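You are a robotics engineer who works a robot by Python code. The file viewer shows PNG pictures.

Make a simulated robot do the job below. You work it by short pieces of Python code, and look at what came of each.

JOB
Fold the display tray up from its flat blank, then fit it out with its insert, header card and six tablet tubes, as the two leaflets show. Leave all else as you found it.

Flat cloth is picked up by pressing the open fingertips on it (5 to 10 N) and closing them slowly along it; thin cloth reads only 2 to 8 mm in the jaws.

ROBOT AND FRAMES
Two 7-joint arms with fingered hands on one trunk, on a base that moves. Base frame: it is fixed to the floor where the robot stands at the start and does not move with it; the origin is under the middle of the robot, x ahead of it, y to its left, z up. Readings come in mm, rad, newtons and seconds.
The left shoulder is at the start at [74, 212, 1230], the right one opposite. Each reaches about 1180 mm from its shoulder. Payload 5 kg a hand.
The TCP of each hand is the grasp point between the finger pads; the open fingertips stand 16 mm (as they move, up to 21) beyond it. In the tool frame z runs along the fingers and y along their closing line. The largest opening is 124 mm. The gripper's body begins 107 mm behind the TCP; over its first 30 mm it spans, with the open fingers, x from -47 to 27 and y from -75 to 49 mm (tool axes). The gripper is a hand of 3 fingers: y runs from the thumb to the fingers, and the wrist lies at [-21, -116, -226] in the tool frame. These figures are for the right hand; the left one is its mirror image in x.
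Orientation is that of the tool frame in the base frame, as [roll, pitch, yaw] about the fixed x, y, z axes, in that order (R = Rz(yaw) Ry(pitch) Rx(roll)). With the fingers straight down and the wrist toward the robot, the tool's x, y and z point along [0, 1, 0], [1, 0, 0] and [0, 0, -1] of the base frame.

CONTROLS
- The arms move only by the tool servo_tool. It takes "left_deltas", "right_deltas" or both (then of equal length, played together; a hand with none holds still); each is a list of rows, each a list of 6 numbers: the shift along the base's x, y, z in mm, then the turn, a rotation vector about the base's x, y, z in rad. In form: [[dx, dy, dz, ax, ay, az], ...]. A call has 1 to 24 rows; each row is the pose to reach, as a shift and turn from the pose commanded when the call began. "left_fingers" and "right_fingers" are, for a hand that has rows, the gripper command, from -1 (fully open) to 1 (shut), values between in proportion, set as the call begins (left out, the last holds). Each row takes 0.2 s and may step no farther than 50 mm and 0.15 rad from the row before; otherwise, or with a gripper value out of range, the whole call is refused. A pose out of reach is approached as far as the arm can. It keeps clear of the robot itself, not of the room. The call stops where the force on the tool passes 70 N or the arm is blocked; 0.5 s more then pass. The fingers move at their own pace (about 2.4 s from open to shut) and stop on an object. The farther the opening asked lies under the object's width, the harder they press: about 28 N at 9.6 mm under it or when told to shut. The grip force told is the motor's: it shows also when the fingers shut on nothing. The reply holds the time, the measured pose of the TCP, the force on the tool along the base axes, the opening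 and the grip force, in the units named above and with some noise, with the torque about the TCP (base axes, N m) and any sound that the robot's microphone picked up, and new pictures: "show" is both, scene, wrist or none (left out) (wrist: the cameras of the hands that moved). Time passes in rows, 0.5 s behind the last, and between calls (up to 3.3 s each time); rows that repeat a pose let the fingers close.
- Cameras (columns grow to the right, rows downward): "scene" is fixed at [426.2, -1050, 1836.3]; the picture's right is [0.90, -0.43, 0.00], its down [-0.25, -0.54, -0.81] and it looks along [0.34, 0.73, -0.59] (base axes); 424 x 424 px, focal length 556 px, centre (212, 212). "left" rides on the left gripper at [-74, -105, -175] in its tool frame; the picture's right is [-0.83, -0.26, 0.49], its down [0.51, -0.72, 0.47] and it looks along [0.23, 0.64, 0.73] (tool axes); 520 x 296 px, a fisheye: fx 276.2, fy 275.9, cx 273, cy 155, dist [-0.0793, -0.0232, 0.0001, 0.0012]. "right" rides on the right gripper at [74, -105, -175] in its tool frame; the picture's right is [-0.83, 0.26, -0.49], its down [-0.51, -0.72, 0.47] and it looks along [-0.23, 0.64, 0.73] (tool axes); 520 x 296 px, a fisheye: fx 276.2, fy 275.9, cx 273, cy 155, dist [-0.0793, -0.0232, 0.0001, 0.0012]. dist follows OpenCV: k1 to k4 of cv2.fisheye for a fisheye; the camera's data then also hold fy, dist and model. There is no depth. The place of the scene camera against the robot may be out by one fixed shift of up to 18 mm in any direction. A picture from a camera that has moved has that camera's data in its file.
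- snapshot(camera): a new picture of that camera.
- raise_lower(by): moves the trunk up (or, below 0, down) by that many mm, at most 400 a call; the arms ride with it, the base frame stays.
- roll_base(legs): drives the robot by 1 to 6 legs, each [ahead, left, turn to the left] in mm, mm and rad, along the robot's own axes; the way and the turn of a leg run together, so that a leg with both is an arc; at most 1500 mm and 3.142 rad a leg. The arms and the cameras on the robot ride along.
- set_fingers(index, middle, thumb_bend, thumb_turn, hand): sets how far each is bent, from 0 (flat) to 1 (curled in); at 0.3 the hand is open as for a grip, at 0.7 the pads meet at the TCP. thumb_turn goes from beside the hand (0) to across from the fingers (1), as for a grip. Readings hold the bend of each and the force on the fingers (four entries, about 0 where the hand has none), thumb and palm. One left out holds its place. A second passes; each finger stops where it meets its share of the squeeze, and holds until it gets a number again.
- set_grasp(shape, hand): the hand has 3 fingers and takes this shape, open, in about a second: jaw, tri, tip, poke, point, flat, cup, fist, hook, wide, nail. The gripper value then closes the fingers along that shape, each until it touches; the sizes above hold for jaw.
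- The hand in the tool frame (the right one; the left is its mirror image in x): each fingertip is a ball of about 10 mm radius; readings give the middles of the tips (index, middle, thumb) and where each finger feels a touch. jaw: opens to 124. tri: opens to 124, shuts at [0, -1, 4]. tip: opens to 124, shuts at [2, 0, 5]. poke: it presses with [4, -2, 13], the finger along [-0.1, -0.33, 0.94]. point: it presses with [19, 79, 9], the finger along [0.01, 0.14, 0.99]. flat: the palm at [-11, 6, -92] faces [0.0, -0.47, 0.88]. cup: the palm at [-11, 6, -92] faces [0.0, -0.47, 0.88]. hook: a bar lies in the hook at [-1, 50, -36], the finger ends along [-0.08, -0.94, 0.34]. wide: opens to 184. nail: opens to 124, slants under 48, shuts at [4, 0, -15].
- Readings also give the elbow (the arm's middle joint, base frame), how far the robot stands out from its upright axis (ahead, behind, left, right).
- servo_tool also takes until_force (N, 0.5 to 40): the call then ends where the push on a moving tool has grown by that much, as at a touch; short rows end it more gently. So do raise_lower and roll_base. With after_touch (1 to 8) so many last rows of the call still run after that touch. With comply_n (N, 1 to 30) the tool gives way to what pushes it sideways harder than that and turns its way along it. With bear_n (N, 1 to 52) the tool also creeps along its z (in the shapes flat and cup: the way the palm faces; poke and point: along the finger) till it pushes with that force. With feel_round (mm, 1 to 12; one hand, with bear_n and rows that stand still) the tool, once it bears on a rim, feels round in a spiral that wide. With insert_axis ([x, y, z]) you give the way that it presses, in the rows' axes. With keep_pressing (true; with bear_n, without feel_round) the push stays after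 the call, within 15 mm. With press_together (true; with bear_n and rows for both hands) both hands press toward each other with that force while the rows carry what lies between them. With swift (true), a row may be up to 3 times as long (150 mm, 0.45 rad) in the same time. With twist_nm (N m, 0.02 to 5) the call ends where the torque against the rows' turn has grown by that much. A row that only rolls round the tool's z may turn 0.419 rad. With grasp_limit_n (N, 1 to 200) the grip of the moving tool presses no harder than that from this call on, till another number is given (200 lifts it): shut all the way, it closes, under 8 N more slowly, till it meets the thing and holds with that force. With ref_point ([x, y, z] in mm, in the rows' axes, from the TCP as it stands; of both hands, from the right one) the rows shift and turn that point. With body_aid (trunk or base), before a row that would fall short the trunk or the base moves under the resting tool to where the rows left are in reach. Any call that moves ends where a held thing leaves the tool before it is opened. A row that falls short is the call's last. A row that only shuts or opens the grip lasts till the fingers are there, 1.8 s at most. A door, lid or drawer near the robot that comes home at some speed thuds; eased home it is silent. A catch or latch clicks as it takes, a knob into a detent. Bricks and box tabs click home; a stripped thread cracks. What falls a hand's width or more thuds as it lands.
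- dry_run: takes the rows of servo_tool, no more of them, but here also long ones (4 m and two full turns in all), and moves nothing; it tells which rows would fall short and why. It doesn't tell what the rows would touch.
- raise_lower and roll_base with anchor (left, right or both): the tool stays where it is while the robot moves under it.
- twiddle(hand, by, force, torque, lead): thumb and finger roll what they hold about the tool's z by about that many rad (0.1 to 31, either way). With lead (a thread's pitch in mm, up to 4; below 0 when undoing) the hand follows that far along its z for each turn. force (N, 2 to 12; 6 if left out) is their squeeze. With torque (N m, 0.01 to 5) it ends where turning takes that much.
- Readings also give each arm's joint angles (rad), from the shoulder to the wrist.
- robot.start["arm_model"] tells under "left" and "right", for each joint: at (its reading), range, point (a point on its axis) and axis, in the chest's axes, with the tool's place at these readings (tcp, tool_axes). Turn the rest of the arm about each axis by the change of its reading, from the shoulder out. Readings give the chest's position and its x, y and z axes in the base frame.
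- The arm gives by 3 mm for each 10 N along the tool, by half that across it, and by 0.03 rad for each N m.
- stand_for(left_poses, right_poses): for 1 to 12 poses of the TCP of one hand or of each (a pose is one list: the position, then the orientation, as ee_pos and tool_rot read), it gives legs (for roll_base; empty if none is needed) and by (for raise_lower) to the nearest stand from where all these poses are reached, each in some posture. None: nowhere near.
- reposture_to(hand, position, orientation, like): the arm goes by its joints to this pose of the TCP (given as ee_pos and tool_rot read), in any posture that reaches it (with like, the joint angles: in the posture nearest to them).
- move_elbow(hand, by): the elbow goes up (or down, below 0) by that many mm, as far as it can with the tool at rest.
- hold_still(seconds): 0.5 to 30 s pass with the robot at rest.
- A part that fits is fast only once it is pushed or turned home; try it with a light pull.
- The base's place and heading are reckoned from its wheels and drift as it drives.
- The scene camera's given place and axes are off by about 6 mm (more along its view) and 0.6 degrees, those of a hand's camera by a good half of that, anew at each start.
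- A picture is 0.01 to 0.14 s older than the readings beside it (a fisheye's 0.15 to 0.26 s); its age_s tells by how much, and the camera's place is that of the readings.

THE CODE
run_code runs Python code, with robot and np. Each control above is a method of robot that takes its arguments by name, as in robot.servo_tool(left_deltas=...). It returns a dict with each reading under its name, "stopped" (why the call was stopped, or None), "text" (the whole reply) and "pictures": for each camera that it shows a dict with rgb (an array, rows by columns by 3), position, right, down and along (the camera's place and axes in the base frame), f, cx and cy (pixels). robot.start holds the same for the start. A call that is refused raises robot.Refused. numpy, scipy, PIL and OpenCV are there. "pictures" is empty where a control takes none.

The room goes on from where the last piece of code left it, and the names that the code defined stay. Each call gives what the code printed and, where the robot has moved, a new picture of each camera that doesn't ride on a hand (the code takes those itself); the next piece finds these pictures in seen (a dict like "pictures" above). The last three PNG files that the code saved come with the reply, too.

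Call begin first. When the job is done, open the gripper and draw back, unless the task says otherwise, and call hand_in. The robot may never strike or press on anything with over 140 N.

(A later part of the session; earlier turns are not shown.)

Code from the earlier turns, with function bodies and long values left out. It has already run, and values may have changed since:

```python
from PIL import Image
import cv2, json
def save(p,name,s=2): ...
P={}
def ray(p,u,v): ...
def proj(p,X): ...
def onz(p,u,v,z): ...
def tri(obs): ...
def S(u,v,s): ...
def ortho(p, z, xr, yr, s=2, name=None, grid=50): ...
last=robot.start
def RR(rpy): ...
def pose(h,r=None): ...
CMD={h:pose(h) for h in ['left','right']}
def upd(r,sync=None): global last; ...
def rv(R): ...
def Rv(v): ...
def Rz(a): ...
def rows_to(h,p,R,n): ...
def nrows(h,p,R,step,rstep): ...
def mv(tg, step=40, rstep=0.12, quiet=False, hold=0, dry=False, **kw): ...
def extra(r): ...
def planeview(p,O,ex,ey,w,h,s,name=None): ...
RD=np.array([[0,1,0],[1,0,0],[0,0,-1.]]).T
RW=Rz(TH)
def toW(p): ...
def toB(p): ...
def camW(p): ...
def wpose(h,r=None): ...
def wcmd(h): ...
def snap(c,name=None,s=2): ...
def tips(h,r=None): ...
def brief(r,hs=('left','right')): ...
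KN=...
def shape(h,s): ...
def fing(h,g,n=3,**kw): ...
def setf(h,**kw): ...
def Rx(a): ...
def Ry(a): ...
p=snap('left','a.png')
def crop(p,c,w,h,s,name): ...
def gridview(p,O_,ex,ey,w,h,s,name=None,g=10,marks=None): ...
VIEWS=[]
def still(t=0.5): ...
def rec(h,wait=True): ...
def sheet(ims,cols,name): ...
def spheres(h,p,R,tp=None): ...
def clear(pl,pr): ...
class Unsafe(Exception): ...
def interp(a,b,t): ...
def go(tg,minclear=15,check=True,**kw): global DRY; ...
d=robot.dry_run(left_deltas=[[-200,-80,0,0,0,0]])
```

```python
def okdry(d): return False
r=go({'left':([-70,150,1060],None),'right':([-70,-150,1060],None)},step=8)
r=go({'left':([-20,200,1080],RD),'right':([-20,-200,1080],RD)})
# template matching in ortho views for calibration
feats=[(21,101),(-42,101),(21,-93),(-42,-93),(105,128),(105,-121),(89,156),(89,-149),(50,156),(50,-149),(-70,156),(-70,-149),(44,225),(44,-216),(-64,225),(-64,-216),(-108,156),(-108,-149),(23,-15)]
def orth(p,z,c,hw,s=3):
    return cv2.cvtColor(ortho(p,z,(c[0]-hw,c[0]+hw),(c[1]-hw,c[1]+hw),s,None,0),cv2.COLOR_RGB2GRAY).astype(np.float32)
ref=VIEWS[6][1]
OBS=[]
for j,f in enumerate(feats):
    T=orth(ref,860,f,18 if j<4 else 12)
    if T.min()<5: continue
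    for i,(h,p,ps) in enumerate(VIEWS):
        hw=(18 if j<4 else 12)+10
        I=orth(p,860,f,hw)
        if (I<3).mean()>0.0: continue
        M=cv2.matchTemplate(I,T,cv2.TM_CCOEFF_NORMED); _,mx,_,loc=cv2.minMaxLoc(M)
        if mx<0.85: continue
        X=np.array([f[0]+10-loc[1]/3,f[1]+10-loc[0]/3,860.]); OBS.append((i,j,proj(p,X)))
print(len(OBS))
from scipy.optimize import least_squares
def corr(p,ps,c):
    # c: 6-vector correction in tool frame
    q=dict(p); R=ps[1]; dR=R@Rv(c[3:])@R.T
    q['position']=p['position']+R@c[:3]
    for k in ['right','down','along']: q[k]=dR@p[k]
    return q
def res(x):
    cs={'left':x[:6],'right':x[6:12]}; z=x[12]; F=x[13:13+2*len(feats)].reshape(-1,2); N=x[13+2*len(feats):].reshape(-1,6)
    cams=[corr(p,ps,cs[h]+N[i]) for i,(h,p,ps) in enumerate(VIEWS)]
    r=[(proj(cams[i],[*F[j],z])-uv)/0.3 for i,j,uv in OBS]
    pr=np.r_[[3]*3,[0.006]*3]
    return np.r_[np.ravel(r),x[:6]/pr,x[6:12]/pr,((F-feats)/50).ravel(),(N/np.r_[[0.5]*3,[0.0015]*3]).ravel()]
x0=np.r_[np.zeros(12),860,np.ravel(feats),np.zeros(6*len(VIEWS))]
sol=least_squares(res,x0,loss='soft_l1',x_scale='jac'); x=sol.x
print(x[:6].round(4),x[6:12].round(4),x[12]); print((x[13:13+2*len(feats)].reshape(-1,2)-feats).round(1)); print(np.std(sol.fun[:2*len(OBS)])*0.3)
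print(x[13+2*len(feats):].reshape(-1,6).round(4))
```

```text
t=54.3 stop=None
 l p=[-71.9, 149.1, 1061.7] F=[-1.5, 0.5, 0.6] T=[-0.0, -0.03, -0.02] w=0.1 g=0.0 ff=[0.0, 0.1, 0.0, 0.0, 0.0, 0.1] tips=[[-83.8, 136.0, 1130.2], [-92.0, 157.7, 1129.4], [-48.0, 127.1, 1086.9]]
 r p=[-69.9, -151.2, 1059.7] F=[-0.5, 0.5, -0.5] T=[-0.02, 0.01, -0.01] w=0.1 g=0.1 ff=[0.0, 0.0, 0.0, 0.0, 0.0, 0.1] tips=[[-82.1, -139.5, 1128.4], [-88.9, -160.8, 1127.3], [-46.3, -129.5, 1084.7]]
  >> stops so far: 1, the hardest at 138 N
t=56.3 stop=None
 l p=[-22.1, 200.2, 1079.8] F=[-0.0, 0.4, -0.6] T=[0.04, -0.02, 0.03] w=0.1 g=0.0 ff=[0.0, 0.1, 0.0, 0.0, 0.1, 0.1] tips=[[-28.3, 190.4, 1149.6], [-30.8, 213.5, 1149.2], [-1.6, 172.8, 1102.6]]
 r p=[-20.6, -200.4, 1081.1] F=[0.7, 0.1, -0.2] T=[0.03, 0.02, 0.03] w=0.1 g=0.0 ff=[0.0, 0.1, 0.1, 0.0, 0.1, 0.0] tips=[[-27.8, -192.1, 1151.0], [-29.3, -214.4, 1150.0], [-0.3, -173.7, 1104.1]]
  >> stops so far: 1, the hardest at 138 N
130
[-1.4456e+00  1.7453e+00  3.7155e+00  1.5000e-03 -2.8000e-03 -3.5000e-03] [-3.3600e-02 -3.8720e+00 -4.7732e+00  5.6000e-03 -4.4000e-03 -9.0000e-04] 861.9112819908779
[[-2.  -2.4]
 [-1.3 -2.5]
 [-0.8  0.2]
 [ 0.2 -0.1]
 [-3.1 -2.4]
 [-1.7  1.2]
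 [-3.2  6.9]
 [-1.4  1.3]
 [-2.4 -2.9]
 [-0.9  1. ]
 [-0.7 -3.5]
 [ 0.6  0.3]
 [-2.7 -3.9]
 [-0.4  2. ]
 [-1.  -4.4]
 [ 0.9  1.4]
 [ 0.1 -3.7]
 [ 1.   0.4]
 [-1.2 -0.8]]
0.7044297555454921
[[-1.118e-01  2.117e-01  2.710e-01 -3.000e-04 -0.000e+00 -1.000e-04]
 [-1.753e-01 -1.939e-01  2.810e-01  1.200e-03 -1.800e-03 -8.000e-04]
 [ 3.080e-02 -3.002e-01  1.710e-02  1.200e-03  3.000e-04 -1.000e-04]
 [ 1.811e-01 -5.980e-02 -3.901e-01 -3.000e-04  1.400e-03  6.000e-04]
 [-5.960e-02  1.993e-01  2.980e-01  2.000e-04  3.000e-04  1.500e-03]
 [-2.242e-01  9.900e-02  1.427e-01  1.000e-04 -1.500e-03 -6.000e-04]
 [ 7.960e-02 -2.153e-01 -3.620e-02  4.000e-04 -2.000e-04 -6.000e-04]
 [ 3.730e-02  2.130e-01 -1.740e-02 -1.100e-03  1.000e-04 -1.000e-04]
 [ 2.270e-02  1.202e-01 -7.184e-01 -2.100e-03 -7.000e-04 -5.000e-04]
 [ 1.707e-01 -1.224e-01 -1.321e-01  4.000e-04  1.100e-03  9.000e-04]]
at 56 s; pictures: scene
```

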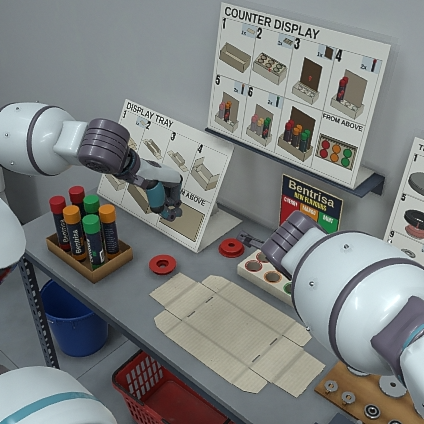

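```python
COR={'left':x[:6].copy(),'right':x[6:12].copy()}
def snap(c,name=None,s=2):
    p=camW(robot.snapshot(camera=c)['pictures'][c])
    if c in COR: p=corr(p,wpose(c),COR[c])
    P[c]=p
    if name: save(p,name,s)
    return p
KN=KN+('stops so far','left_mean','right_mean')
r=upd(robot.roll_base(legs=[[-80,0,0]]),['left','right']); print(r['robot x, y, heading'],extra(r))
r=go({'left':([-30,190,1060],Rz(-0.2)@RD),'right':([-30,-190,1060],Rz(0.2)@RD)})
still()
sheet([ortho(snap(h),862,(-180,150),(-260,260),2.2,grid=50) for h in ['left','right']],1,'a.png')
FK={}
shape('right','jaw')
for b in [0,0.15,0.3,0.45,0.6,0.7,0.85,1.0]:
    r=setf('right',index=b,middle=b,thumb_bend=0.0); print(b,r['right_bend'],r['right_fingertips'])
setf('right',index=0.1,middle=0.1)
for b in [0.15,0.3,0.45,0.6,0.7,0.85,1.0]:
    r=setf('right',thumb_bend=b); print(b,r['right_bend'],r['right_fingertips'])
```

```text
[138.3, -541.9, 0.382] 
t=59.2 stop=None
 l p=[-29.9, 193.0, 1060.8] F=[-0.2, 0.5, -0.3] T=[-0.0, -0.01, 0.0] w=0.1 g=0.1 ff=[0.0, 0.0, 0.1, 0.0, 0.0, 0.0] tips=[[-37.8, 185.0, 1130.6], [-35.6, 208.1, 1130.1], [-15.2, 162.2, 1083.7]]
 r p=[-32.3, -188.4, 1060.5] F=[-0.4, -0.2, 0.6] T=[0.02, -0.03, 0.02] w=0.1 g=0.0 ff=[0.0, 0.1, 0.1, 0.0, 0.0, 0.0] tips=[[-40.8, -181.6, 1130.4], [-37.8, -203.8, 1129.4], [-17.7, -158.1, 1083.5]]
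0 [0.23, 0.07, 0.04, 0.97] [[13.0, 83.3, -1.2], [-14.6, 119.9, -15.3], [-2.1, -93.9, -8.3]]
0.15 [0.14, 0.15, 0.04, 0.97] [[12.3, 98.1, -10.8], [-15.2, 104.5, -3.0], [-2.1, -93.9, -8.3]]
0.3 [0.31, 0.29, 0.04, 0.97] [[9.4, 71.0, 3.6], [-15.4, 74.6, 4.6], [-2.1, -93.9, -8.3]]
0.45 [0.36, 0.45, 0.04, 0.97] [[8.5, 60.5, 5.9], [-15.5, 48.6, 4.5], [-2.1, -93.9, -8.3]]
0.6 [0.6, 0.6, 0.04, 0.97] [[9.0, 25.9, 5.2], [-16.0, 25.0, 4.8], [-2.1, -93.9, -8.3]]
0.7 [0.7, 0.7, 0.04, 0.97] [[8.9, 10.0, 4.6], [-16.6, 9.5, 4.4], [-2.1, -93.9, -8.3]]
0.85 [0.76, 0.8, 0.04, 0.97] [[8.5, -6.7, -6.0], [-13.7, -13.9, -16.8], [-2.1, -93.9, -8.3]]
1.0 [0.83, 0.91, 0.04, 0.97] [[6.8, -19.9, -25.1], [-13.8, -24.6, -47.6], [-2.1, -93.9, -8.3]]
0.15 [0.17, 0.28, 0.21, 0.97] [[12.6, 96.4, -10.2], [-15.7, 76.1, 2.8], [-1.2, -85.9, -2.8]]
0.3 [0.1, 0.11, 0.33, 0.98] [[12.9, 104.8, -15.8], [-14.5, 112.0, -7.9], [-0.3, -72.1, 2.1]]
0.45 [0.1, 0.1, 0.17, 1.0] [[12.9, 104.8, -15.8], [-14.7, 113.8, -8.4], [4.8, -69.6, 2.0]]
0.6 [0.1, 0.1, 0.17, 1.0] [[12.9, 104.8, -15.8], [-14.7, 113.8, -8.4], [4.0, -51.3, 6.8]]
0.7 [0.1, 0.1, 0.33, 1.0] [[12.9, 104.8, -15.8], [-14.7, 113.8, -8.4], [5.2, -30.2, 8.1]]
0.85 [0.1, 0.1, 0.88, 0.98] [[12.9, 104.8, -15.8], [-14.7, 113.8, -8.4], [8.4, -8.6, 4.9]]
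1.0 [0.1, 0.1, 1.0, 0.83] [[12.9, 104.8, -15.8], [-14.7, 113.8, -8.4], [6.3, 32.8, -22.4]]
at 80 s; pictures: scene, a.png
```

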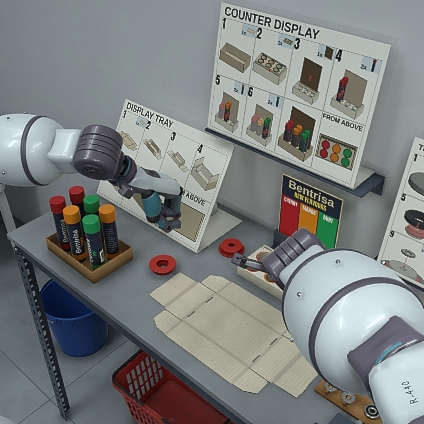

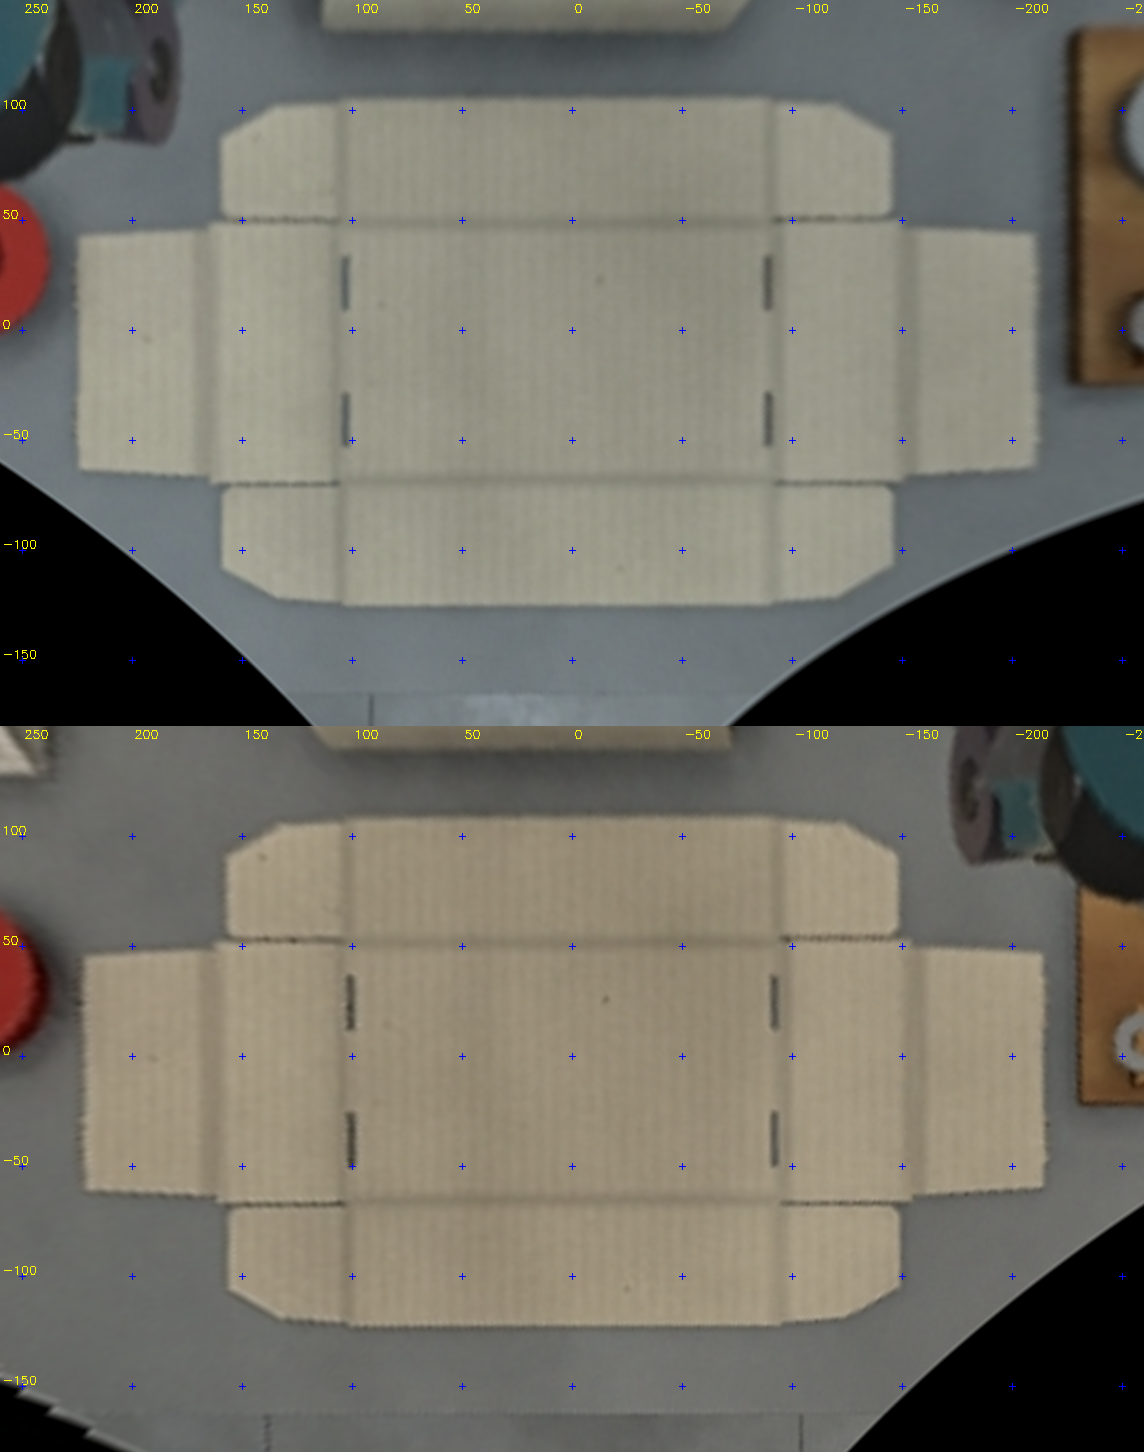

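```python
shape('right','nail'); fing('right',0.25,6)
shape('left','poke'); still(1.0); print(last['left_fingertips'],last['right_fingertips'])
RL=Rz(-1.3)@RD
def tipgoal(h,i,X,R,off=None):
    t=np.array(last[h+'_fingertips'][i]) if off is None else np.array(off)
    return np.array(X,float)-R@t
def touch(h,d,f=2.0,step=2.0,**kw):
    p,R=wcmd(h); return go({h:(p+np.array(d,float),None)},step=step,until_force=f,**kw)
go({'left':(tipgoal('left',0,[-140,150,950],RL),RL)})
go({'left':(tipgoal('left',0,[-140,150,885],RL),RL)},step=12)
r=touch('left',[0,0,-24],2.0,1.5); print(r['text'])
```

```text
[[-3.7, 1.3, 3.9], [13.0, -4.3, -57.3], [-8.5, -3.4, -50.2]] [[1.8, 33.3, -15.6], [-13.1, -3.4, -56.8], [2.9, -33.1, -15.9]]
t=90.0 stop=None
 l p=[-137.1, 153.8, 954.3] F=[-1.0, -0.8, -0.9] T=[-0.02, -0.01, -0.01] w=0.1 g=0.1 ff=[0.0, 0.0, 0.0, 0.0, 0.1, 0.1] tips=[[-140.3, 151.6, 950.4], [-126.0, 161.4, 1011.7], [-146.5, 154.8, 1004.4]]
t=91.7 stop=None
 l p=[-140.5, 153.2, 889.6] F=[0.7, 0.5, -0.4] T=[-0.04, -0.01, 0.0] w=0.1 g=0.0 ff=[0.1, 0.1, 0.0, 0.0, 0.1, 0.0] tips=[[-143.7, 150.9, 885.7], [-129.1, 160.9, 946.9], [-149.6, 154.3, 939.8]]
t=94.6 stop=stopped in row 12 (left hand): the force on the tool changed by as much as was asked; the commanded pose now lies on the row's line, as far along as the tool got
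 l p=[-138.0, 154.1, 874.4] F=[0.4, -0.7, 0.6] T=[0.02, 0.0, -0.02] w=0.1 g=0.0 ff=[0.0, 0.1, 0.0, 0.0, 0.1, 0.1] tips=[[-141.2, 151.9, 870.5], [-126.7, 161.8, 931.7], [-147.2, 155.1, 924.6]]
  >> stopped in row 12 (left hand): the force on the tool changed by as much as was asked; the commanded pose now lies on the row's line, as far along as the tool got
time: 94.6
left_ee_pos: [646.2, -184.0, 874.4]
left_tool_rot: [3.141, -0.001, 0.657]
left_ft_force: [0.6, -0.5, 0.6]
left_ft_torque: [0.02, 0.01, -0.02]
left_gripper_width: 0.1
left_grasp_force: 0.0
left_shape: poke
left_bend: [0.71, 0.93, 1.0, 1.0]
left_finger forces: [0.0, 0.1, 0.0, 0.0, 0.1, 0.1]
left_fingertips: [[-3.7, 1.3, 3.9], [13.0, -4.3, -57.3], [-8.5, -3.4, -50.2]]
left_joint angles: [1.808, 1.063, -1.559, 2.066, 1.59, -0.833, -0.38]
left_elbow: [218.5, 151.8, 1163.0]
right_ee_pos: [873.0, -461.6, 1060.1]
right_tool_rot: [3.14, 0.001, 2.157]
right_ft_force: [0.1, 0.2, -0.4]
right_ft_torque: [-0.02, -0.01, 0.02]
right_gripper_width: 45.2
right_grasp_force: 0.1
right_shape: nail
right_bend: [0.65, 0.93, 0.46, 1.0]
right_finger forces: [0.0, 0.1, 0.1, 0.0, 0.0, 0.0]
right_fingertips: [[1.8, 33.3, -15.6], [-13.1, -3.4, -56.8], [2.9, -33.1, -15.9]]
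right_joint angles: [-0.374, 2.238, 0.827, 2.08, 1.279, -0.845, 1.075]
right_elbow: [660.2, -948.0, 1414.7]
left joints allow a turn about the tool's z of: [2.967, -2.793]
trunk travel left (down, up): [-423.0, 141.0]
robot x, y, heading: [138.2, -541.9, 0.382]
stands out: [789.0, 263.0, 692.0, 666.0]
chest position: [192.7, -520.0, 1237.3]
chest axes: [[0.8185, 0.3296, -0.4706], [-0.3735, 0.9276, 0.0], [0.4365, 0.1758, 0.8823]]
stops so far: 1, the hardest at 138 N
stopped in row 12 (left hand): the force on the tool changed by as much as was asked; the commanded pose now lies on the row's line, as far along as the tool got
at 95 s; pictures: scene
```

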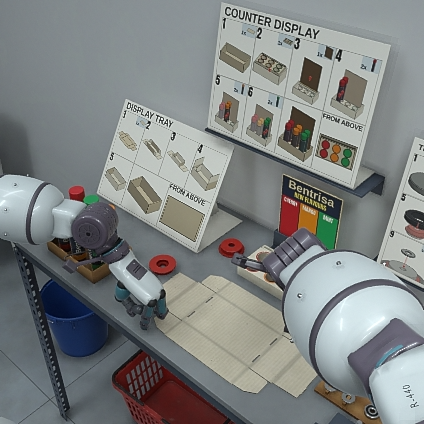

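```python
def meanF(h,r=None):
    r=r or last
    return RW.T@np.array(r.get(h+'_mean force',r[h+'_ft_force']))
def probe(h,d,fmax=5,n=8):
    d=np.array(d,float)
    for k in range(n):
        p,R=wcmd(h); go({h:(p+d,None)},quiet=True,check=False); still()
        F=meanF(h); print(wcmd(h)[0].round(1),tips(h)[0].round(1),F.round(1),last[h+'_finger forces'],extra(last))
        if -F@d/np.linalg.norm(d)>fmax: break
probe('left',[0,0,-1])
p,R=wcmd('left'); go({'left':(p+[0,0,25],None)},quiet=True)
go({'left':(tipgoal('left',0,[5,75,885],RL),RL)})
go({'left':(tipgoal('left',0,[5,75,876],RL),RL)},step=4)
probe('left',[0,0,-1],n=12)
```

```text
>> left_touch: [[-7.8, 6.2, 14.4], -, -]
[-138.   154.1  873.4] [-141.2  151.6  870.2] [ 0.2 -0.2  1.1] [1.9, 0.1, 0.0, 0.0, 0.1, 0.0] left_touch: [[-7.5, 6.3, 14.4], -, -]
  >> left_touch: [[-8.3, 5.6, 14.3], -, -]
[-138.   154.1  872.4] [-141.8  150.6  871.1] [ 0.6 -0.1  3. ] [2.6, 0.1, 0.0, 0.0, 0.0, 0.1] left_touch: [[-8.4, 5.4, 14.6], -, -]
  >> left_touch: [[-7.5, 5.2, 15.2], -, -]
[-138.   154.1  871.4] [-141.6  150.4  871. ] [ 0.4 -0.3  4.8] [4.5, 0.0, 0.0, 0.1, 0.0, 0.0] left_touch: [[-8.4, 6.8, 15.2], -, -]
  >> left_touch: [[-8.2, 5.6, 14.2], -, -]
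[-138.   154.1  870.4] [-142.6  152.1  870.6] [0.5 0.3 6. ] [5.7, 0.0, 0.1, 0.0, 0.1, 0.0] left_touch: [[-8.4, 5.8, 14.5], -, -]
t=100.8 stop=None
 l p=[10.2, 75.2, 889.7] F=[-0.4, 0.1, -0.4] T=[0.02, -0.01, -0.02] w=0.1 g=0.1 ff=[0.0, 0.0, 0.1, 0.0, 0.1, 0.0] tips=[[5.2, 73.3, 885.3], [21.7, 82.7, 947.0], [1.0, 77.6, 939.8]]
t=101.8 stop=None
 l p=[10.0, 76.6, 880.7] F=[0.4, 0.6, -0.1] T=[0.01, 0.02, 0.02] w=0.1 g=0.2 ff=[0.0, 0.0, 0.1, 0.1, 0.0, 0.0] tips=[[5.0, 74.7, 876.3], [21.4, 84.4, 938.0], [0.7, 79.2, 930.8]]
[ 10.   76.9 879.4] [  4.9  74.7 876.5] [-0.2 -0.   0.2] [0.1, 0.0, 0.0, 0.0, 0.0, 0.0] 
[ 10.   76.9 878.4] [  4.1  73.2 875.4] [ 0.1 -0.2 -0.1] [0.0, 0.0, 0.0, 0.1, 0.0, 0.0] 
[ 10.   76.9 877.4] [  3.5  73.  873.4] [ 0.1 -0.5  0.3] [0.0, 0.1, 0.0, 0.1, 0.0, 0.1] 
[ 10.   76.9 876.4] [  2.6  73.9 872.7] [-0.3 -0.1  0.1] [0.0, 0.0, 0.0, 0.0, 0.0, 0.0] 
[ 10.   76.9 875.4] [  2.6  73.9 872.6] [-0.   0.1  0.1] [0.0, 0.0, 0.0, 0.1, 0.0, 0.2] 
  >> left_touch: [[-8.8, 5.3, 14.0], -, -]
[ 10.   76.9 874.4] [  5.7  73.8 873. ] [-0.4  0.4  2.8] [3.4, 0.0, 0.1, 0.0, 0.0, 0.1] left_touch: [[-8.2, 5.8, 14.9], -, -]
  >> left_touch: [[-7.6, 5.6, 14.7], -, -]
[ 10.   76.9 873.4] [  5.7  73.7 872.9] [-0.3  0.2  5.6] [5.5, 0.1, 0.0, 0.0, 0.1, 0.0] left_touch: [[-7.6, 6.2, 15.1], -, -]
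at 108 s; pictures: scene
```

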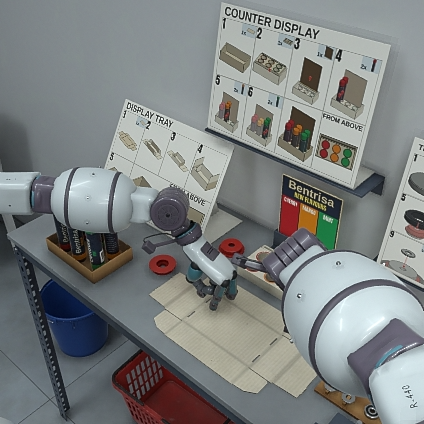

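```python
p,R=wcmd('left'); go({'left':(p+[0,0,-3],None)},step=1)
RN=Ry(-0.08)@RD
TN=np.array([3,-28,0.])   # thumb nail tip in tool frame
go({'right':(tipgoal('right',0,[-135,-45,930],RN,TN),RN)})
go({'right':(tipgoal('right',0,[-135,-45,870],RN,TN),RN)},step=10)
touch('right',[0,0,-14],2.0,1.0)
still(); brief(last); print(extra(last))
snap('right','a.png'); snap('left','b.png');
```

```text
t=108.8 stop=None
 l p=[9.1, 75.4, 876.5] F=[1.5, -0.2, 8.4] T=[-0.06, 0.04, 0.04] w=0.1 g=0.0 ff=[9.3, 0.0, 0.1, 0.0, 0.1, 0.0] tips=[[4.3, 73.2, 872.3], [20.3, 83.3, 933.8], [0.0, 78.2, 926.6]]
  >> left_touch: [[-7.7, 6.3, 14.2], -, -]
t=111.8 stop=None
 r p=[-108.7, -46.9, 932.8] F=[0.3, -0.2, 0.0] T=[0.01, -0.01, -0.02] w=45.2 g=0.0 ff=[0.0, 0.1, 0.0, 0.1, 0.0, 0.0] tips=[[-76.8, -45.2, 951.1], [-116.7, -59.8, 989.2], [-143.0, -43.9, 945.9]]
  >> left_touch: [[-8.1, 6.6, 14.8], -, -]
t=113.5 stop=None
 r p=[-109.3, -44.9, 873.4] F=[0.0, 0.9, 0.1] T=[-0.03, 0.02, 0.01] w=45.3 g=0.1 ff=[0.0, 0.0, 0.0, 0.0, 0.0, 0.0] tips=[[-77.4, -43.2, 891.7], [-117.3, -57.9, 929.8], [-143.6, -41.9, 886.5]]
  >> left_touch: [[-8.8, 8.1, 16.0], -, -]
t=116.8 stop=None
 r p=[-108.2, -48.1, 858.2] F=[0.1, -0.2, 0.0] T=[-0.02, -0.02, -0.04] w=45.3 g=0.1 ff=[0.0, 0.0, 0.1, 0.1, 0.0, 0.1] tips=[[-76.3, -46.3, 876.5], [-116.2, -61.0, 914.6], [-142.5, -45.1, 871.3]]
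  >> left_touch: [[-6.9, 4.5, 14.2], -, -]
t=117.3 stop=None
 l p=[9.2, 74.5, 876.0] F=[1.6, -1.1, 11.0] T=[-0.13, 0.06, 0.03] w=0.1 g=0.0 ff=[10.5, 0.0, 0.1, 0.1, 0.1, 0.1] tips=[[5.2, 72.4, 872.6], [20.4, 82.5, 933.3], [-0.5, 76.9, 925.7]]
 r p=[-107.8, -48.5, 857.7] F=[0.4, 0.2, 0.0] T=[0.01, 0.02, 0.01] w=45.3 g=0.1 ff=[0.0, 0.0, 0.1, 0.1, 0.1, 0.0] tips=[[-75.9, -46.7, 876.0], [-115.8, -61.4, 914.1], [-142.1, -45.4, 870.8]]
left_touch: [[-7.9, 5.0, 15.3], -, -]
at 117 s; pictures: scene, a.png, b.png
```

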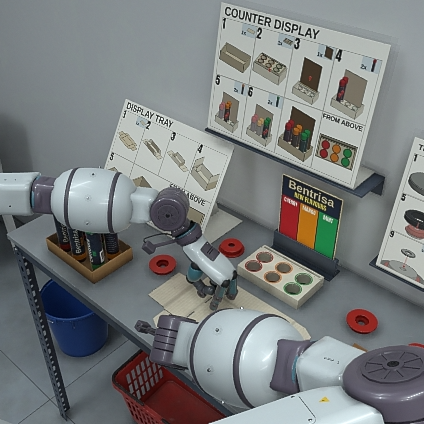

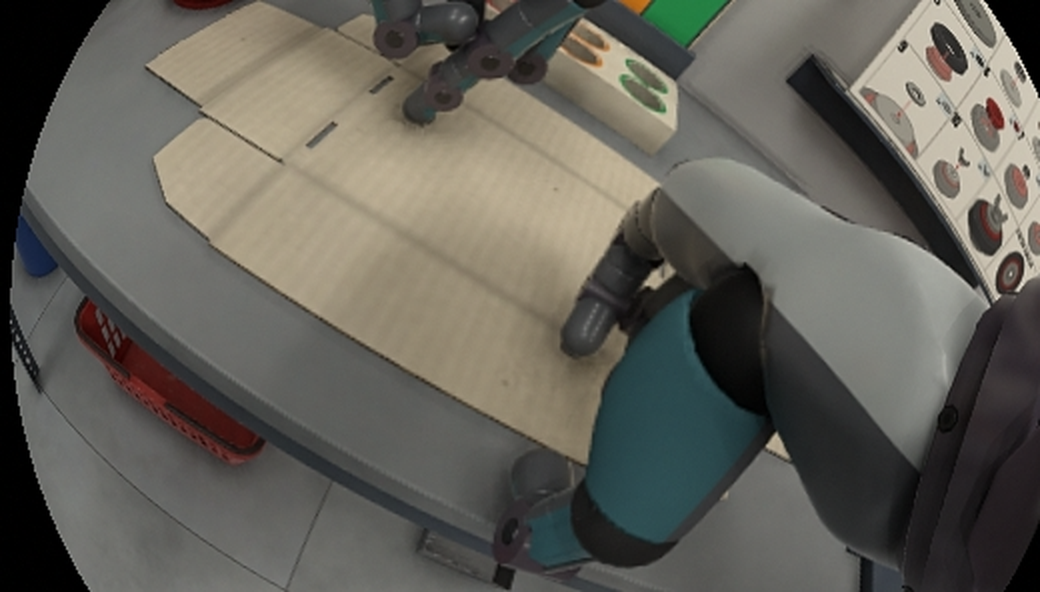

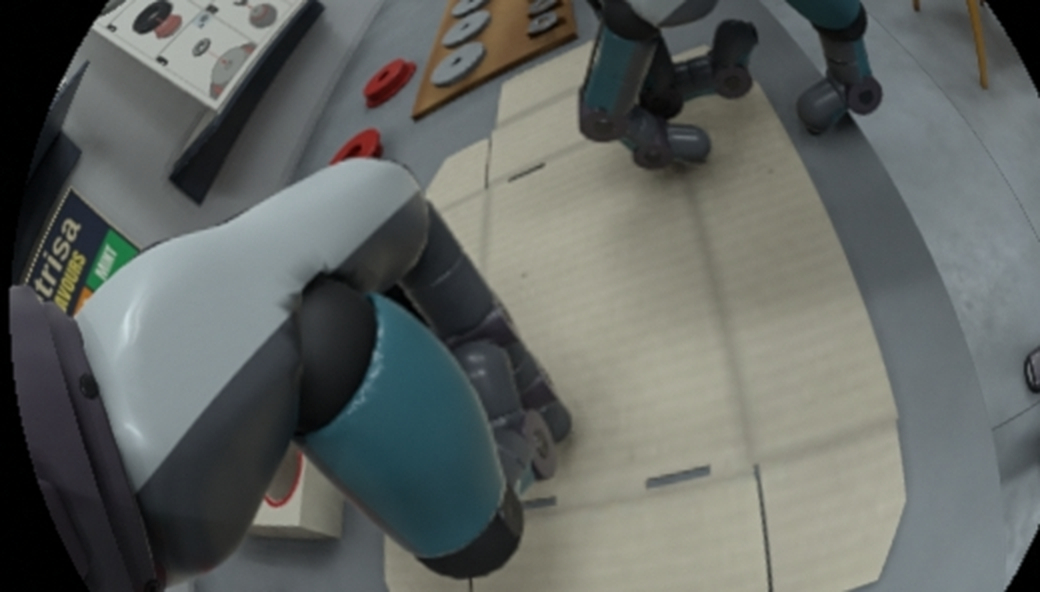

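```python
KN=KN+('left_touch','right_touch')
def probe(h,d,fmax=5,n=8):
    d=np.array(d,float)
    for k in range(n):
        p,R=wcmd(h); go({h:(p+d,None)},quiet=True,check=False); still()
        F=meanF(h); print(wcmd(h)[0].round(1),wpose(h)[0].round(1),tips(h)[[0,2]].round(1).tolist(),F.round(1),last[h+'_finger forces'],last.get(h+'_touch'),extra(last))
        if -F@d/np.linalg.norm(d)>fmax: break
probe('right',[0,0,-1],2.5,8)
print(last['right_fingertips'])
p=snap('left'); gridview(p,[-170,-45,920],[1,0,0],[0,0,-1],140,80,7,'a.png',marks=tips('right'));
```

```text
[-107.1  -48.   857.2] [-108.2  -45.9  857.5] [[-76.2, -44.2, 875.8], [-143.8, -42.6, 871.8]] [0.2 0.3 0. ] [0.0, 0.0, 0.0, 0.0, 0.0, 0.0] None 
[-107.1  -48.   856.2] [-109.4  -46.2  856.6] [[-77.4, -44.4, 874.9], [-144.9, -42.3, 870.8]] [ 0.1 -0.4  2.7] [0.0, 0.0, 0.0, 0.0, 2.6, 0.0] [None, None, [3.0, -34.0, -5.9]] 
[[1.8, 33.3, -15.6], [-13.1, -3.4, -56.8], [3.8, -34.3, -17.1]]
at 120 s; pictures: scene, a.png
```

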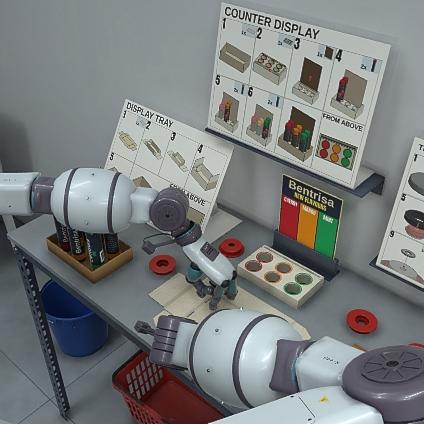

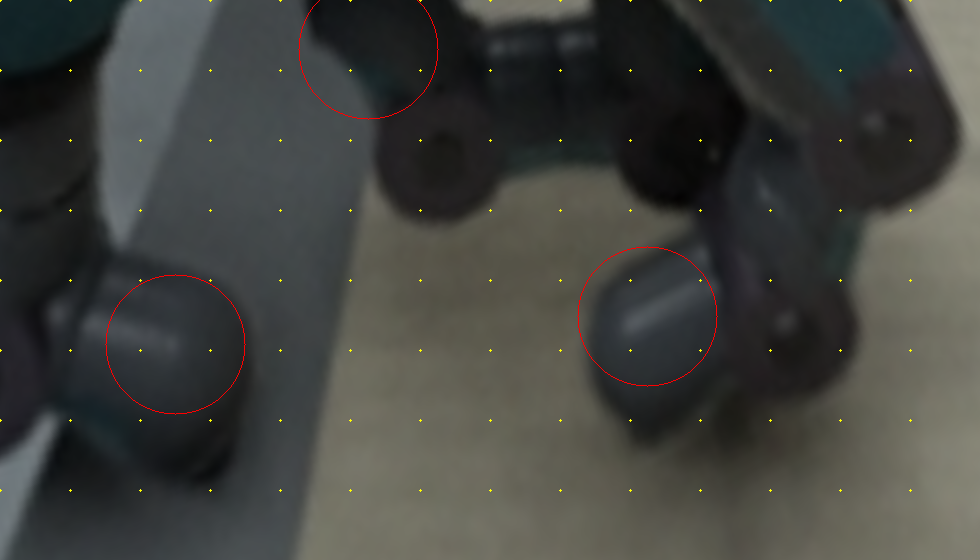

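```python
p,R=wcmd('right'); go({'right':(p+[6,0,0],None)},step=2)
probe('right',[2,0,0],5,10)
p=snap('left'); gridview(p,[-170,-45,920],[1,0,0],[0,0,-1],140,80,7,'a.png',marks=tips('right')); snap('right','b.png');
```

```text
t=120.9 stop=None
 r p=[-103.5, -46.2, 857.7] F=[-1.4, 0.7, 1.7] T=[-0.01, 0.07, 0.02] w=47.7 g=0.1 ff=[0.0, 0.0, 0.0, 0.0, 1.4, 0.1] tips=[[-71.6, -44.4, 875.9], [-111.5, -59.1, 914.1], [-139.3, -42.5, 870.6]]
[-99.1 -48.  856.2] [-99.7 -46.3 856.6] [[-67.7, -44.6, 874.8], [-134.9, -44.5, 870.0]] [-0.3  0.2  1. ] [0.0, 0.0, 0.0, 0.1, 1.1, 0.0] [None, None, [2.1, -34.2, -6.4]] 
[-97.1 -48.  856.2] [-99.2 -46.1 856.6] [[-67.2, -44.4, 874.8], [-134.2, -43.7, 869.4]] [-0.1  0.4  0.9] [0.1, 0.0, 0.1, 0.0, 1.0, 0.0] [None, None, [3.2, -35.1, -5.5]] 
[-95.1 -48.  856.2] [-97.  -46.4 857.6] [[-65.1, -44.6, 875.8], [-133.2, -43.1, 870.8]] [-1.5  1.   1.1] [0.0, 0.0, 0.0, 0.1, 2.9, 0.0] [None, None, [1.8, -31.7, -5.9]] 
[-93.1 -48.  856.2] [-95.6 -45.8 856.2] [[-63.6, -43.9, 874.4], [-130.3, -43.7, 868.5]] [-4.6 -1.2  3.1] [0.0, 0.1, 0.1, 0.1, 6.0, 0.0] [None, None, [-0.5, -29.0, -5.8]] 
[-91.1 -48.  856.2] [-94.  -46.6 856.9] [[-62.0, -44.8, 875.1], [-129.7, -43.8, 870.5]] [-4.8 -1.8  2.6] [0.0, 0.0, 0.0, 0.0, 5.0, 0.0] [None, None, [-0.2, -29.0, -6.3]] 
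[-89.1 -48.  856.2] [-91.1 -46.3 857.3] [[-59.1, -44.5, 875.6], [-126.5, -42.3, 871.6]] [-4.5 -1.7  1.9] [0.0, 0.0, 0.0, 0.0, 5.1, 0.0] [None, None, [-0.2, -29.6, -6.2]] 
[-87.1 -48.  856.2] [-88.8 -45.4 857.4] [[-56.9, -43.6, 875.6], [-123.8, -41.1, 870.6]] [-4.  -0.6  2.3] [0.0, 0.0, 0.1, 0.0, 5.6, 0.0] [None, None, [0.9, -30.3, -6.7]] 
[-85.1 -48.  856.2] [-88.8 -47.9 857.8] [[-56.8, -46.1, 876.0], [-124.4, -44.7, 871.8]] [-4.9 -1.8  2.5] [0.0, 0.1, 0.0, 0.1, 6.7, 0.0] [None, None, [-0.3, -28.8, -6.6]] 
[-83.1 -48.  856.2] [-86.5 -47.3 857.1] [[-54.5, -45.5, 875.3], [-121.5, -44.5, 870.6]] [-5.4 -1.6  2.9] [0.0, 0.0, 0.1, 0.0, 7.1, 0.0] [None, None, [0.1, -29.4, -5.9]]
at 131 s; pictures: scene, a.png, b.png
```

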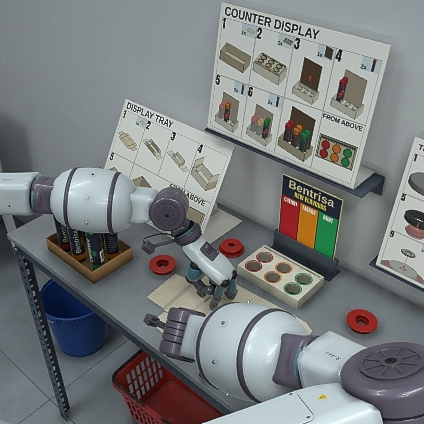

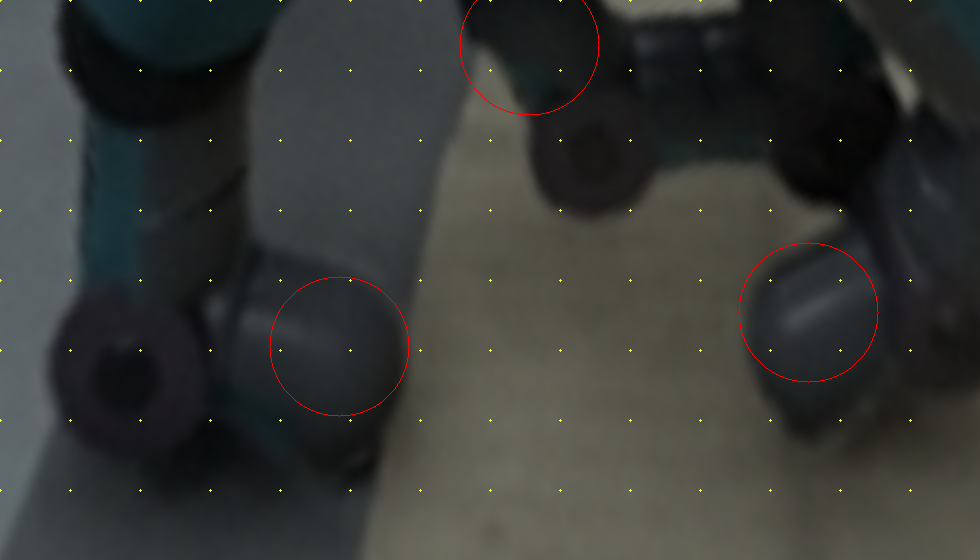

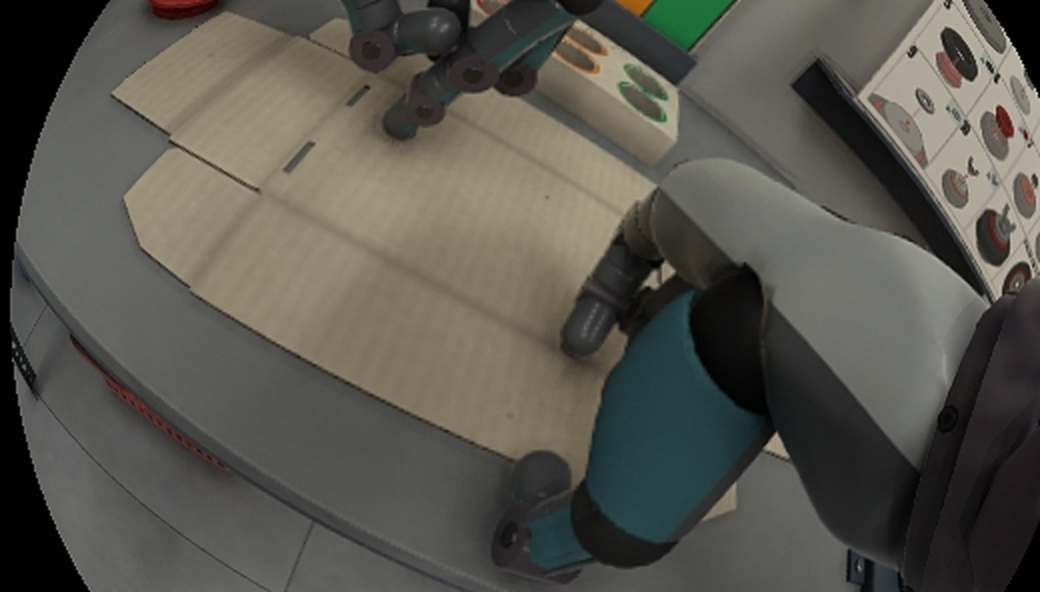

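```python
p,R=wcmd('left'); go({'left':(p+[0,0,-4],None)},step=1)
probe('right',[0.3,0,2],20,6)
p=snap('left'); gridview(p,[-170,-45,920],[1,0,0],[0,0,-1],140,80,7,'a.png',marks=tips('right')); snap('right','b.png');
```

```text
t=132.2 stop=None
 l p=[10.9, 75.9, 876.3] F=[1.8, 1.1, 16.0] T=[-0.09, 0.06, 0.02] w=0.1 g=0.0 ff=[16.3, 0.1, 0.0, 0.0, 0.1, 0.0] tips=[[6.2, 74.5, 872.3], [22.0, 83.9, 933.6], [1.9, 77.9, 926.3]]
[-82.8 -48.  858.2] [-86.5 -46.7 858.6] [[-54.6, -44.9, 876.9], [-121.2, -42.6, 870.9]] [-3.7 -1.1 -0.1] [0.0, 0.0, 0.0, 0.0, 4.3, 0.0] [None, None, [-0.8, -26.0, -6.0]] 
[-82.5 -48.  860.2] [-86.1 -46.3 860.4] [[-54.2, -44.5, 878.7], [-121.2, -42.4, 874.8]] [-3.5 -1.3 -0.3] [0.0, 0.1, 0.1, 0.0, 3.9, 0.0] [None, None, [-0.9, -25.9, -5.2]] 
[-82.2 -48.  862.2] [-85.8 -46.6 862.1] [[-53.8, -44.8, 880.3], [-120.5, -43.4, 875.2]] [-2.3 -1.1 -0.9] [0.0, 0.0, 0.0, 0.1, 2.8, 0.1] [None, None, [-0.6, -25.9, -5.8]] 
[-81.9 -48.  864.2] [-83.9 -45.5 865.5] [[-52.0, -43.8, 883.7], [-119.5, -42.3, 878.0]] [ 0.  -0.1  0.1] [0.0, 0.0, 0.0, 0.1, 0.1, 0.0] None 
[-81.6 -48.  866.2] [-83.5 -47.2 868.2] [[-51.6, -45.3, 886.5], [-119.2, -44.1, 880.6]] [ 0.2  0.  -0. ] [0.0, 0.1, 0.1, 0.1, 0.0, 0.1] None 
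[-81.3 -48.  868.2] [-82.7 -47.1 868.6] [[-50.8, -45.3, 886.9], [-118.4, -44.0, 881.0]] [-0.4 -0.1 -0.2] [0.1, 0.0, 0.1, 0.0, 0.0, 0.1] None
at 140 s; pictures: scene, a.png, b.png
```

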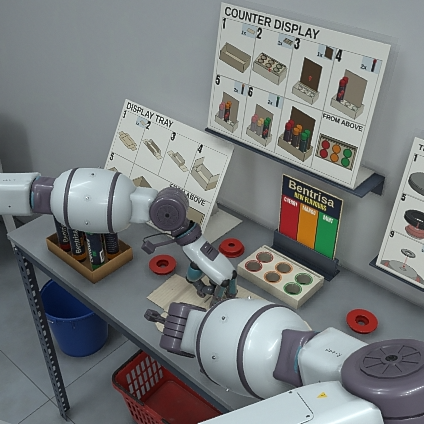

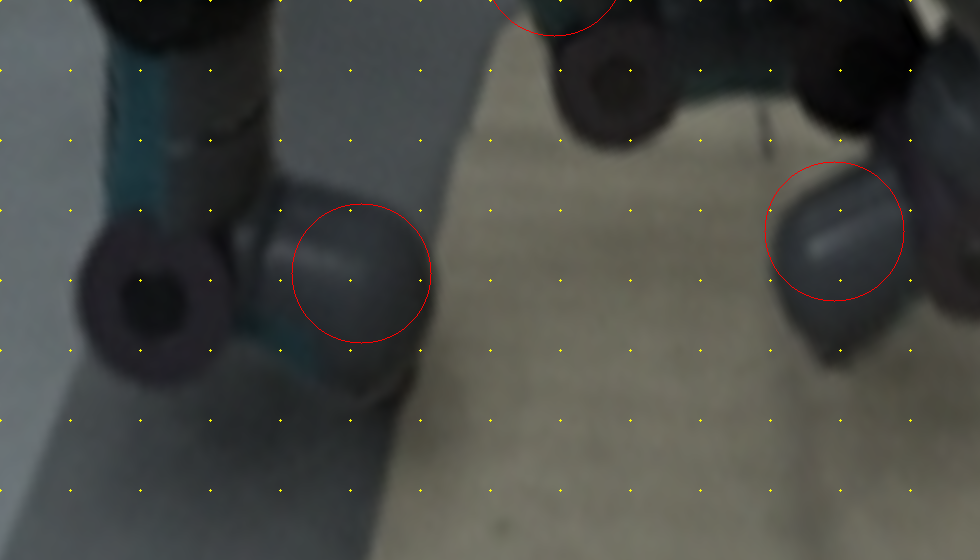

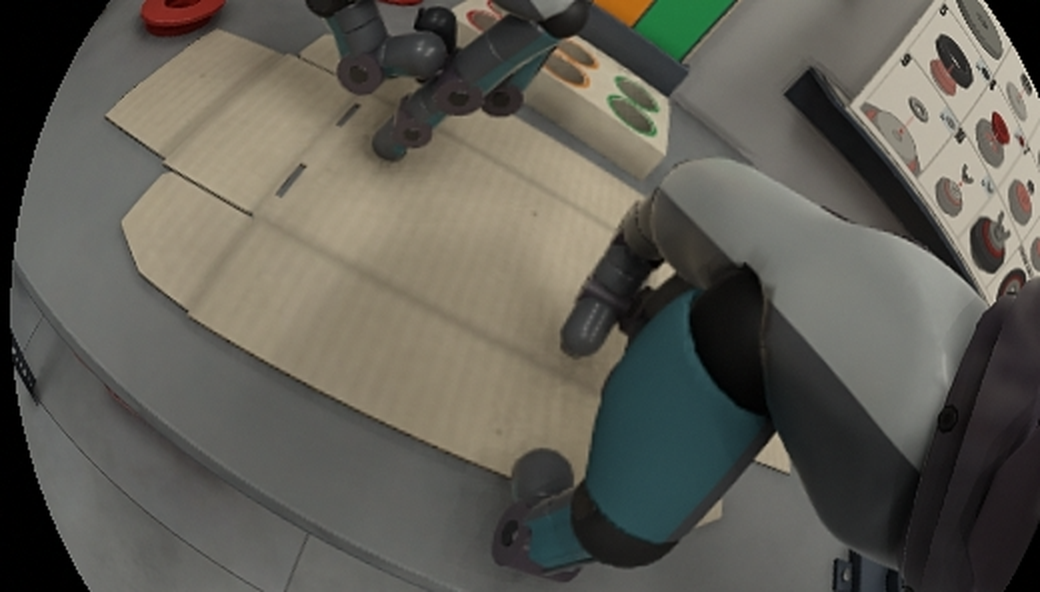

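```python
p,R=wcmd('right'); go({'right':(p+[-22,10,20],None)},step=8)
for g in [0.05,0.1,0.15,0.2]:
    fing('right',g,5); print(g,last['right_fingertips'],last['right_bend'])
fing('right',0.12,5); print(last['right_fingertips'])
still()
p=snap('left'); gridview(p,[-190,-35,930],[1,0,0],[0,0,-1],160,80,7,'a.png',marks=tips('right'))
sheet([ortho(snap(h),862,(-180,150),(-260,260),2,grid=50) for h in ['left','right']],1,'b.png')
```

```text
t=140.9 stop=None
 r p=[-105.7, -36.7, 888.9] F=[0.1, 0.8, 0.0] T=[-0.02, -0.02, 0.02] w=46.1 g=0.1 ff=[0.0, 0.0, 0.0, 0.0, 0.0, 0.0] tips=[[-73.9, -34.8, 907.3], [-114.0, -49.6, 945.3], [-141.4, -33.6, 901.2]]
0.05 [[1.7, 38.6, -5.9], [-13.1, -3.4, -56.8], [1.5, -40.4, -8.0]] [0.55, 0.93, 0.43, 1.0]
0.1 [[2.2, 36.9, -7.9], [-13.1, -3.4, -56.8], [2.5, -37.2, -9.9]] [0.58, 0.93, 0.42, 1.0]
0.15 [[2.3, 35.7, -10.7], [-13.5, -4.5, -56.4], [2.2, -36.2, -13.8]] [0.6, 0.93, 0.43, 1.0]
0.2 [[3.5, 36.1, -14.0], [-13.9, -4.4, -57.3], [2.0, -34.7, -15.1]] [0.63, 0.93, 0.43, 1.0]
[[2.3, 37.2, -10.5], [-13.9, -4.4, -57.3], [2.1, -37.5, -11.1]]
at 148 s; pictures: scene, a.png, b.png
```

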